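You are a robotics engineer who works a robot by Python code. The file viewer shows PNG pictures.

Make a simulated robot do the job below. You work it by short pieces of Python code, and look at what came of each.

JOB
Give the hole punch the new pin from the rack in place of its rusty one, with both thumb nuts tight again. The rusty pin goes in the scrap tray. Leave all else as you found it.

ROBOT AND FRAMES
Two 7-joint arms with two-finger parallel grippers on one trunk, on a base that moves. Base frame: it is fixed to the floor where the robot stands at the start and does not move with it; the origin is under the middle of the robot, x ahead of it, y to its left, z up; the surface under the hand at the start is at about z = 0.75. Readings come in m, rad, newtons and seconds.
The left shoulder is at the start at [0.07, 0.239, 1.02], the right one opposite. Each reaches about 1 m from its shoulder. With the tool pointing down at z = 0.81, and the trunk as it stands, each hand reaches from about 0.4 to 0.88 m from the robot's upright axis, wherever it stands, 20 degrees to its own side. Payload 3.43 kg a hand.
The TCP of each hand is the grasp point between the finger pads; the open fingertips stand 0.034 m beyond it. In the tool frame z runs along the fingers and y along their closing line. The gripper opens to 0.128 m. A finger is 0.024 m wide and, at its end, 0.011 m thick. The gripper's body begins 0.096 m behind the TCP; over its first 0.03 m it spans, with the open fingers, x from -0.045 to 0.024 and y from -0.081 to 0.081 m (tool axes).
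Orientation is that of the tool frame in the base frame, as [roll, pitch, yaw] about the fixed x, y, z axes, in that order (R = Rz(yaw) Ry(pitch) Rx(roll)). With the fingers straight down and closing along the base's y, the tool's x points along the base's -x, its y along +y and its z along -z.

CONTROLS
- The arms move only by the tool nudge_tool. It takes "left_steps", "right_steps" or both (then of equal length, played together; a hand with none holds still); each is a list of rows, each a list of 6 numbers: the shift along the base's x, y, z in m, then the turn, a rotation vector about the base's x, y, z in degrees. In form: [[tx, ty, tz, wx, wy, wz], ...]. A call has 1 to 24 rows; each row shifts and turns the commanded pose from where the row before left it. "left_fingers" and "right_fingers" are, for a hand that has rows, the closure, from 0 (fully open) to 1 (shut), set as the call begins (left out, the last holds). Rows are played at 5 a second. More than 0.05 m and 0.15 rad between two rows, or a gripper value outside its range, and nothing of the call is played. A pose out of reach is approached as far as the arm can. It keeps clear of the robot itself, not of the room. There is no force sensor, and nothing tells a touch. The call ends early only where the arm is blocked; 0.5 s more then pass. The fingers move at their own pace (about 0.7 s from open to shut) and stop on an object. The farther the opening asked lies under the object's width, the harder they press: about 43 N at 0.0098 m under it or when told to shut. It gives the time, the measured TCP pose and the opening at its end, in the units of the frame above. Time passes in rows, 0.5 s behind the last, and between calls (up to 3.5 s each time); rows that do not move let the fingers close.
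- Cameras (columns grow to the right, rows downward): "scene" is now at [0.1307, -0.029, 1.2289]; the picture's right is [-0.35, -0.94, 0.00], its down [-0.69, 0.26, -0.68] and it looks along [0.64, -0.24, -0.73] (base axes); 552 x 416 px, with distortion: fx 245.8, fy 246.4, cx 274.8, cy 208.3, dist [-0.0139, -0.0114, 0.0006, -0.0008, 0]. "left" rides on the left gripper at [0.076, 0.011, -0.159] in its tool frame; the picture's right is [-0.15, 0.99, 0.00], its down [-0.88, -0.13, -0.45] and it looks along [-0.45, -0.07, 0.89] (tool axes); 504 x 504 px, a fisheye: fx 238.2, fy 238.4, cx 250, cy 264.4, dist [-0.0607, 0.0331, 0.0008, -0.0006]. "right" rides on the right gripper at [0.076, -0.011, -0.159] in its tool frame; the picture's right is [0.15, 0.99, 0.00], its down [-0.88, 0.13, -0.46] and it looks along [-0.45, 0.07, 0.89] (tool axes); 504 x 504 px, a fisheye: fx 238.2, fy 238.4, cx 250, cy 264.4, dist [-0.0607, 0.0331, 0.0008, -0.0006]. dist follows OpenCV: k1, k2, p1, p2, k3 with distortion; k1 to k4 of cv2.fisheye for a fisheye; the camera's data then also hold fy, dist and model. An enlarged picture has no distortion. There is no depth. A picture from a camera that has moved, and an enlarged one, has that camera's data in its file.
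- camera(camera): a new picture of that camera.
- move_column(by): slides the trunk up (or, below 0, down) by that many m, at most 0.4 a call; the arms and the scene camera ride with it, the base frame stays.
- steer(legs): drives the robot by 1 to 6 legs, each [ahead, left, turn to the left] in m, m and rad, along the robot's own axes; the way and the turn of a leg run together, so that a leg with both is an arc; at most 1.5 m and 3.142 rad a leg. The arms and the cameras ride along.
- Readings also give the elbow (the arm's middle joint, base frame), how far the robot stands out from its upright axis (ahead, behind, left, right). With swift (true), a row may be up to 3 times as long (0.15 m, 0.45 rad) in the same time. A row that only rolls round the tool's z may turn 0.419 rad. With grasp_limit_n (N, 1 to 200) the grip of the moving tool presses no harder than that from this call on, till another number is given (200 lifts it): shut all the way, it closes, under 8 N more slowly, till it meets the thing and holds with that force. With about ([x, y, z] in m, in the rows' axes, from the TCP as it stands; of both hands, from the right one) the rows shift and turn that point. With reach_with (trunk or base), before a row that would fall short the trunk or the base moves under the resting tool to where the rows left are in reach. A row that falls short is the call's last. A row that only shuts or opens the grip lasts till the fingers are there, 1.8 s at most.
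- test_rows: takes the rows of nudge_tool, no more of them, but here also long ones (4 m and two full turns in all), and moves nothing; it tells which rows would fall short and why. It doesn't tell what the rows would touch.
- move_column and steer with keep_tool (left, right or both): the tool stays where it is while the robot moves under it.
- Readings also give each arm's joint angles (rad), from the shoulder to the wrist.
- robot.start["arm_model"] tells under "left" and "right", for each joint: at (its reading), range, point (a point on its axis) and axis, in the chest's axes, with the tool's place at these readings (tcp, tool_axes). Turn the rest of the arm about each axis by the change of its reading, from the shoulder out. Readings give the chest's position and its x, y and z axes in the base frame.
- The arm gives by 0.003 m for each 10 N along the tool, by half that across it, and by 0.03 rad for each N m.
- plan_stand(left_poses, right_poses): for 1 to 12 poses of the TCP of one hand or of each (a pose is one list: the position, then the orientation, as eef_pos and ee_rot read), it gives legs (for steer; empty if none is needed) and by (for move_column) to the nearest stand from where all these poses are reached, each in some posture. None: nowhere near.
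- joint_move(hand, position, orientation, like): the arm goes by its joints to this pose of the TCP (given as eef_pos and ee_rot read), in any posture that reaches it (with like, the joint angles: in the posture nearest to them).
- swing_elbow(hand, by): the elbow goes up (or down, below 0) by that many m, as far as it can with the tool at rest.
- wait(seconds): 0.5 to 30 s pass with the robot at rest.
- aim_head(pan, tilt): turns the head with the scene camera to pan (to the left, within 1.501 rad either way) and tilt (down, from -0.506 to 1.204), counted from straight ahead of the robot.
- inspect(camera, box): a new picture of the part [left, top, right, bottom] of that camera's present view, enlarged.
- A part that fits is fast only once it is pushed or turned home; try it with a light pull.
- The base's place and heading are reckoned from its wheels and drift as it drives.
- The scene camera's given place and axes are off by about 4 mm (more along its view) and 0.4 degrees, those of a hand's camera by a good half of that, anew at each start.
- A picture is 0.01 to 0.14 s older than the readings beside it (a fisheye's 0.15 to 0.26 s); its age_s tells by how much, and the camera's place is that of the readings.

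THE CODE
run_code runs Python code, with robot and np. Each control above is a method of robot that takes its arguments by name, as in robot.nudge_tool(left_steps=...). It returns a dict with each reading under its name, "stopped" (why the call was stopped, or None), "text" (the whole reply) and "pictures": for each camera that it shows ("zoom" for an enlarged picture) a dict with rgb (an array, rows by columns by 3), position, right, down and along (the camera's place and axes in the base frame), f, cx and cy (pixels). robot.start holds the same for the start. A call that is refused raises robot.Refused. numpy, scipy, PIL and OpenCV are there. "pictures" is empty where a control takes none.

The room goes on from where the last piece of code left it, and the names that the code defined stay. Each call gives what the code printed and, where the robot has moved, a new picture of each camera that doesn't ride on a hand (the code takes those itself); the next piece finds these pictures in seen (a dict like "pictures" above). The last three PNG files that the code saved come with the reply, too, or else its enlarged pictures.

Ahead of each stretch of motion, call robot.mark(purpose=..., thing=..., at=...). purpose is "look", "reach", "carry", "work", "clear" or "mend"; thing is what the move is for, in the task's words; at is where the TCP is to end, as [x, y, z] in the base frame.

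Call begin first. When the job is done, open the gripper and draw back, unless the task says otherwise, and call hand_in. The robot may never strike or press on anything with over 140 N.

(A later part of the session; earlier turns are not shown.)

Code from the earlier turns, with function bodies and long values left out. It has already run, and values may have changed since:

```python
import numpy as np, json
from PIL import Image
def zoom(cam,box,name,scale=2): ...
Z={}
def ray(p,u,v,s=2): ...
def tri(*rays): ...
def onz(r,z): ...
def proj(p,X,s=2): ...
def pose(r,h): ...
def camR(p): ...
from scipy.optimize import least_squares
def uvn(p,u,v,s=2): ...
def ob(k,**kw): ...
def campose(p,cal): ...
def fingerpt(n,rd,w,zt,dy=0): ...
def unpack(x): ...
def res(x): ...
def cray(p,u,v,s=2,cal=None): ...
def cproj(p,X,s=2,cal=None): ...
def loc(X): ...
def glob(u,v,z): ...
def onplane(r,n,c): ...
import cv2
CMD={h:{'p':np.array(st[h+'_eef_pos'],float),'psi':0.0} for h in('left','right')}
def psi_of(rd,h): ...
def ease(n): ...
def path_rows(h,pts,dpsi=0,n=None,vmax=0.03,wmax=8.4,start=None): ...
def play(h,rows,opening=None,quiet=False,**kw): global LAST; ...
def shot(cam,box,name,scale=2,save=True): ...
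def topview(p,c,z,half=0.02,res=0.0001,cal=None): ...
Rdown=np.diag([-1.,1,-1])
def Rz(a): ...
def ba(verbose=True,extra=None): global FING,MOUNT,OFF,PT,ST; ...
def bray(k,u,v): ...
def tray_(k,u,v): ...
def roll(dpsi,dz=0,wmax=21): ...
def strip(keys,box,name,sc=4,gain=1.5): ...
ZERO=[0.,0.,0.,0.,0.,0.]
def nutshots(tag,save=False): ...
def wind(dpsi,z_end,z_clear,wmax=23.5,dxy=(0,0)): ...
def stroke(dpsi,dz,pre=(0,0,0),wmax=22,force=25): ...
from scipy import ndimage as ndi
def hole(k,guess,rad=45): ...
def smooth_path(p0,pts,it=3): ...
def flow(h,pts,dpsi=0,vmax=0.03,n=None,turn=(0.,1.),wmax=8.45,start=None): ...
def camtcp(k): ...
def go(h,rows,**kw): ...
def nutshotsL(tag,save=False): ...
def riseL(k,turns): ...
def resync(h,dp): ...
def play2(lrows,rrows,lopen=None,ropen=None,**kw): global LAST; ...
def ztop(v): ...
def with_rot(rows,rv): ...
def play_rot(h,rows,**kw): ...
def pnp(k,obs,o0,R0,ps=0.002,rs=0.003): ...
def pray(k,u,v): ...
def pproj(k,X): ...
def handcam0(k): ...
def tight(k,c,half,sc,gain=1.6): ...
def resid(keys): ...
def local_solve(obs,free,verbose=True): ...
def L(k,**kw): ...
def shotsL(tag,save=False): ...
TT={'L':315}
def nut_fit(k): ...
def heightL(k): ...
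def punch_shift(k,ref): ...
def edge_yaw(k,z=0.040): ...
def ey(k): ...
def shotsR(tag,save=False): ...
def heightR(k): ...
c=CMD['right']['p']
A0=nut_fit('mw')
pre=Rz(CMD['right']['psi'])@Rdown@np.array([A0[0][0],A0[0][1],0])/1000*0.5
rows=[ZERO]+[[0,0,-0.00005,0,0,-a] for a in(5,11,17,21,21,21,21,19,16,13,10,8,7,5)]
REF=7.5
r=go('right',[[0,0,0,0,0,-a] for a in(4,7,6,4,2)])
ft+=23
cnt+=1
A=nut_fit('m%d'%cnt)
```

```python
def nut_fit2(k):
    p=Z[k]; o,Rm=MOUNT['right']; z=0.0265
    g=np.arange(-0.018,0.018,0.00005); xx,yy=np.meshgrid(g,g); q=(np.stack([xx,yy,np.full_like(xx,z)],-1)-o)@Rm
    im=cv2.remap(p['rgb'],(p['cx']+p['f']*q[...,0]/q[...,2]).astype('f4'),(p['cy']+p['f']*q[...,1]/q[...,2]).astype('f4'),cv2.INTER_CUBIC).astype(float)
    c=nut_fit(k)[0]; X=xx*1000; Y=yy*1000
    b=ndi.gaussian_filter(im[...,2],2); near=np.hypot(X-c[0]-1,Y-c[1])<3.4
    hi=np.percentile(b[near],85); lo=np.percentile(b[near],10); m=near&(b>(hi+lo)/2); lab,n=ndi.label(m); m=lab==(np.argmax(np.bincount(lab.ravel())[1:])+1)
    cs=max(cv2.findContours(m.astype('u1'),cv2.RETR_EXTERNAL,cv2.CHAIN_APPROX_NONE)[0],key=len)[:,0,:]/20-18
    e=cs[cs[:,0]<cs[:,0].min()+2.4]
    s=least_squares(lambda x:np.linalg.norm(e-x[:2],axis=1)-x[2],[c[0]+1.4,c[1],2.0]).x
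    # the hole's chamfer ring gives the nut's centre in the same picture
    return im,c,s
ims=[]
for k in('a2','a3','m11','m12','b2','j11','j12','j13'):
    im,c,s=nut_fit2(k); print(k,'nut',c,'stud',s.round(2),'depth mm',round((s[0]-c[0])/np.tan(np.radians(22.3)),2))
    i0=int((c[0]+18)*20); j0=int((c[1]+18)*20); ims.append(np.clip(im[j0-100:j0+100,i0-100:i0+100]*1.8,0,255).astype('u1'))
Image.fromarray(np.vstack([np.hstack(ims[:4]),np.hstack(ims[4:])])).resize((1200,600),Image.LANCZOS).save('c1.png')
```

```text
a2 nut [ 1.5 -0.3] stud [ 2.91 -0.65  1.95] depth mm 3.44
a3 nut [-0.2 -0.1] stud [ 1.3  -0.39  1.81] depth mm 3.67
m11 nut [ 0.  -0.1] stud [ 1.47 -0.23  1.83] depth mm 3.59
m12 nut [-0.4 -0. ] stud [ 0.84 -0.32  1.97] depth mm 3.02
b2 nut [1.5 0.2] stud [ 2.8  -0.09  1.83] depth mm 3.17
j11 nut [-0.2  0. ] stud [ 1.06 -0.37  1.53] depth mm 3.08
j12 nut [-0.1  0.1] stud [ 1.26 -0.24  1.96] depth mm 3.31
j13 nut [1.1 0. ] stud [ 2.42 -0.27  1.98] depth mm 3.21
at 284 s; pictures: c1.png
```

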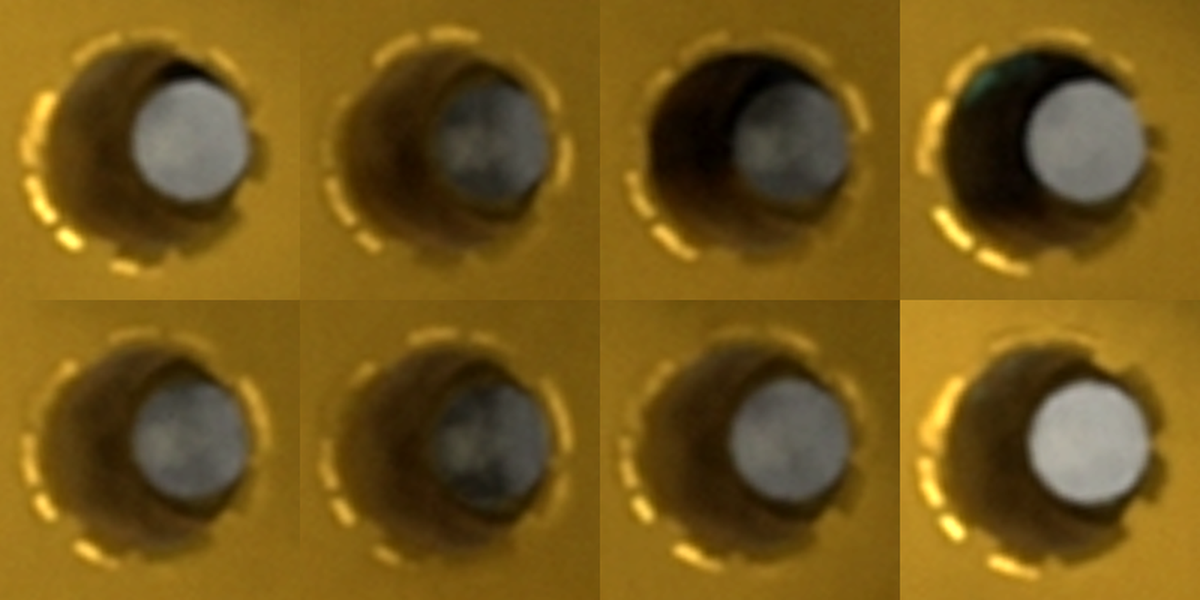

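```python
c=CMD['right']['p'].copy(); END=np.array([0.49,-0.27,0.935])
rrows=[ZERO]+flow('right',[c+[0,0,0.05],END+[0.012,0.06,0],END],dpsi=80,n=13,turn=(0.2,1))
print(np.abs(np.array(rrows)).max(0))
robot.mark(purpose='clear',thing='right thumb nut',at=END.tolist())
r=play2([ZERO],rrows,lopen=0.128,ropen=0.128)
shot('scene',[185,175,277,244],'fin1'); shot('left',[30,190,120,280],'fin2'); shot('scene',[60,120,380,300],'fin3')
```

```text
[0.0056 0.0228 0.0162 0.     0.     8.7912]
Traceback (most recent call last):
  File "code83", line 6, in <module>
    r=play2([ZERO],rrows,lopen=0.128,ropen=0.128)
  File "code35", line 16, in play2
    r=robot.nudge_tool(left_steps=lrows,right_steps=rrows,**a,**kw); LAST=r
Refused: row 6 steps farther than a row can; nothing moved
at 284 s; pictures: scene
```

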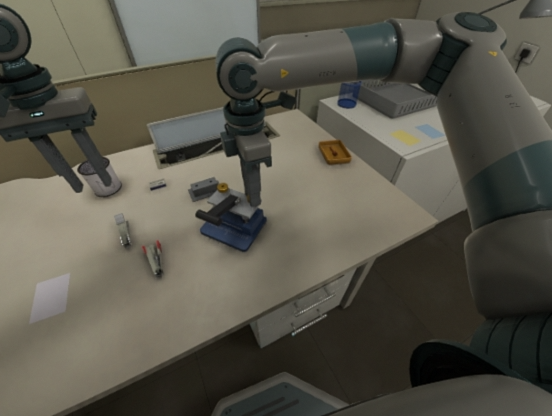

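```python
rrows=[ZERO]+flow('right',[c+[0,0,0.05],END+[0.012,0.06,0],END],dpsi=70,n=13,turn=(0.2,1))
print(np.abs(np.array(rrows)).max(0))
robot.mark(purpose='clear',thing='right thumb nut',at=END.tolist())
r=play2([ZERO],rrows,lopen=0.128,ropen=0.128)
shot('scene',[185,175,277,244],'fin1'); shot('left',[30,190,120,280],'fin2'); shot('scene',[60,120,380,300],'fin3')
```

```text
[0.0056 0.0228 0.0162 0.     0.     7.6923]
t=287.7 left pos [0.6081 0.1858 0.9356] err mm [0.1 0.8 0.6] psi -0.0 err 0.03 tilt [-0.005   0.0006] open 0.1282 q [1.796, 0.628, -1.489, 1.702, 1.784, -1.758, 1.1] stopped None
t=287.7 right pos [ 0.4909 -0.2696  0.9324] err mm [ 0.9  0.4 -2.6] psi -198.3 err -0.21 tilt [0.0021 0.0031] open 0.128 q [1.866, 0.942, -1.504, 2.107, -1.267, 1.735, 1.52] stopped None
at 288 s; pictures: scene, fin1.png, fin2.png, fin3.png
```

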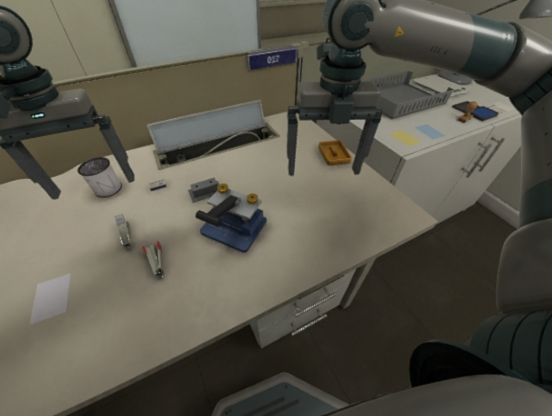

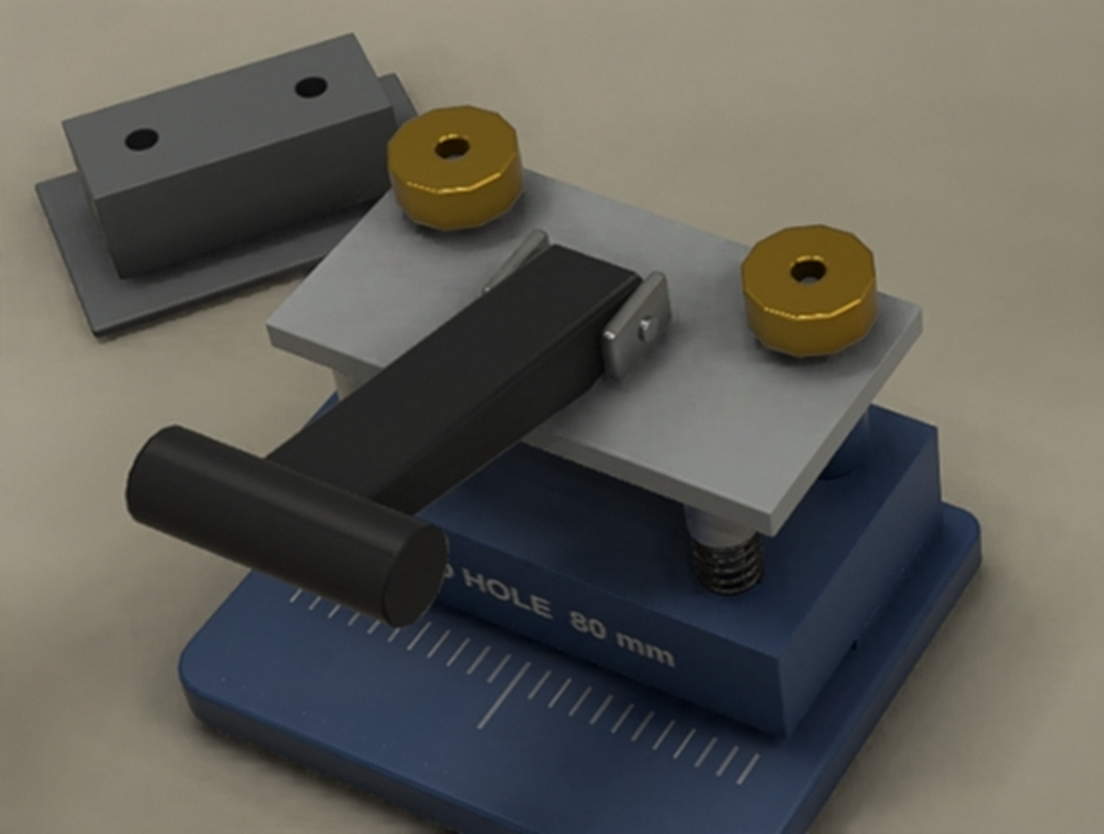

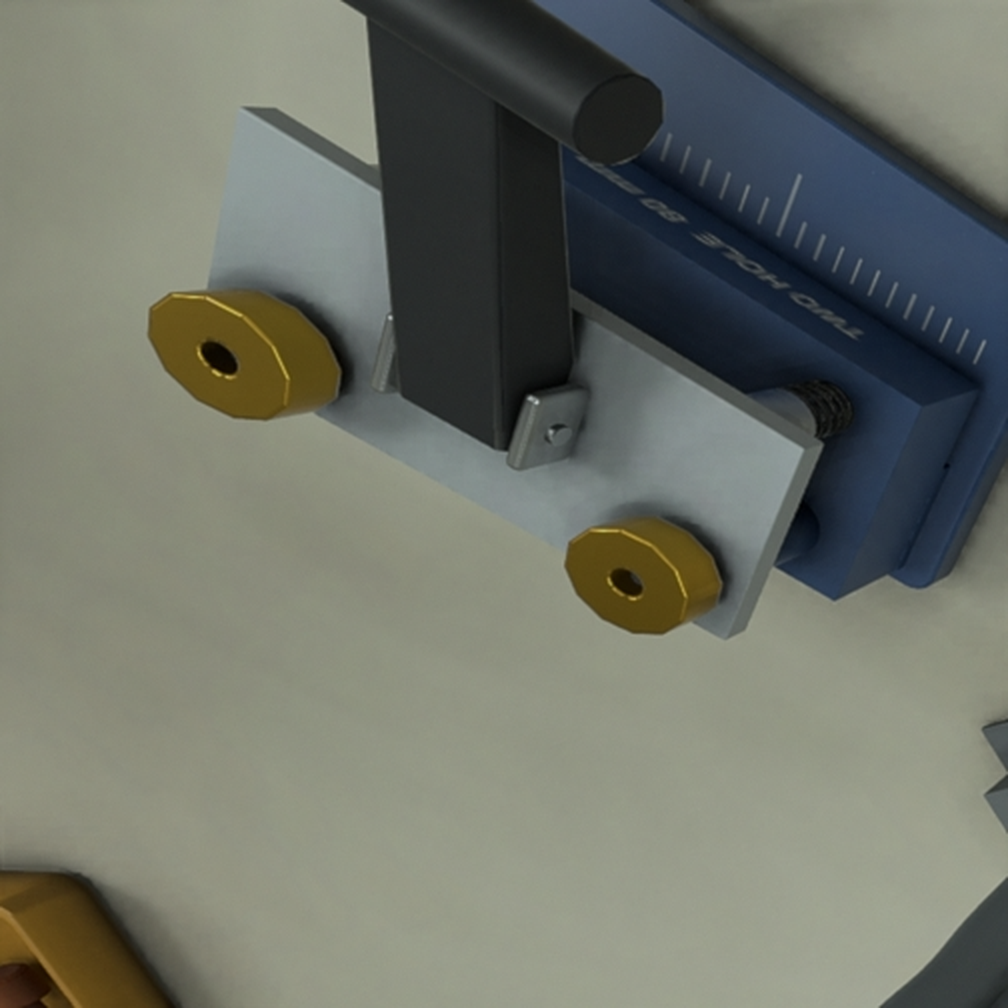

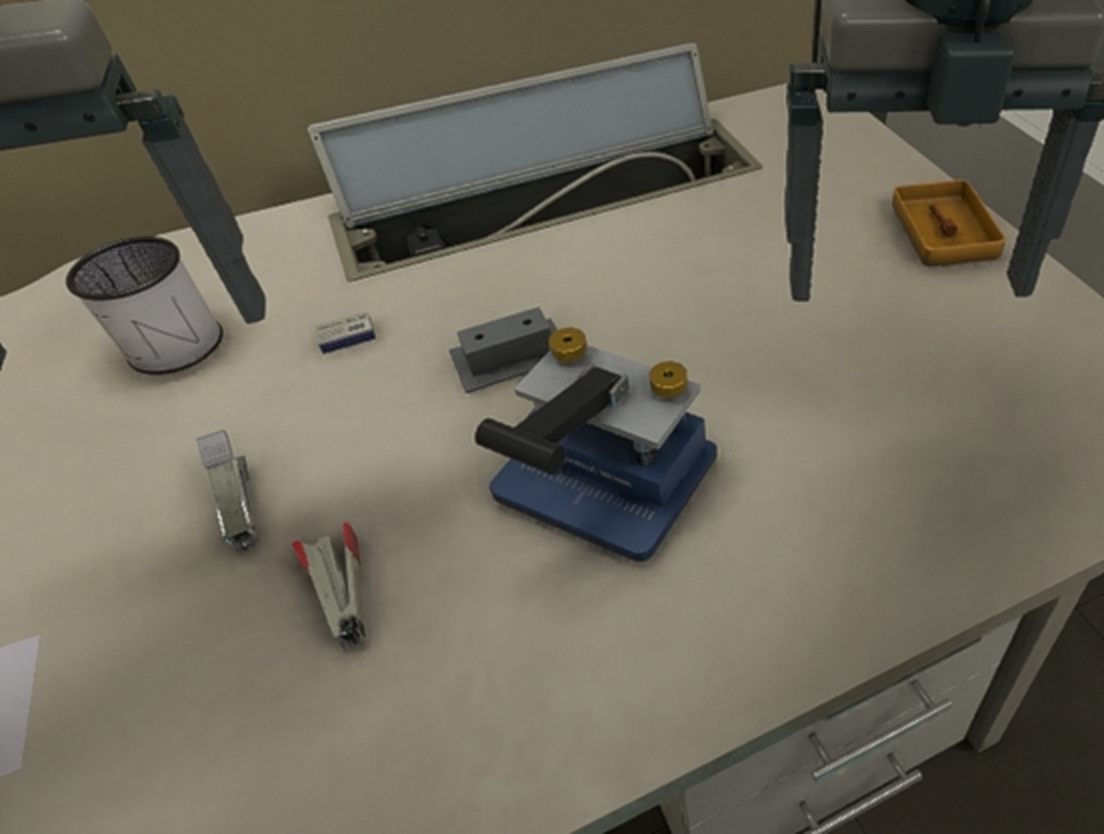

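Request:
hand_in()

```text
Handed in.
```

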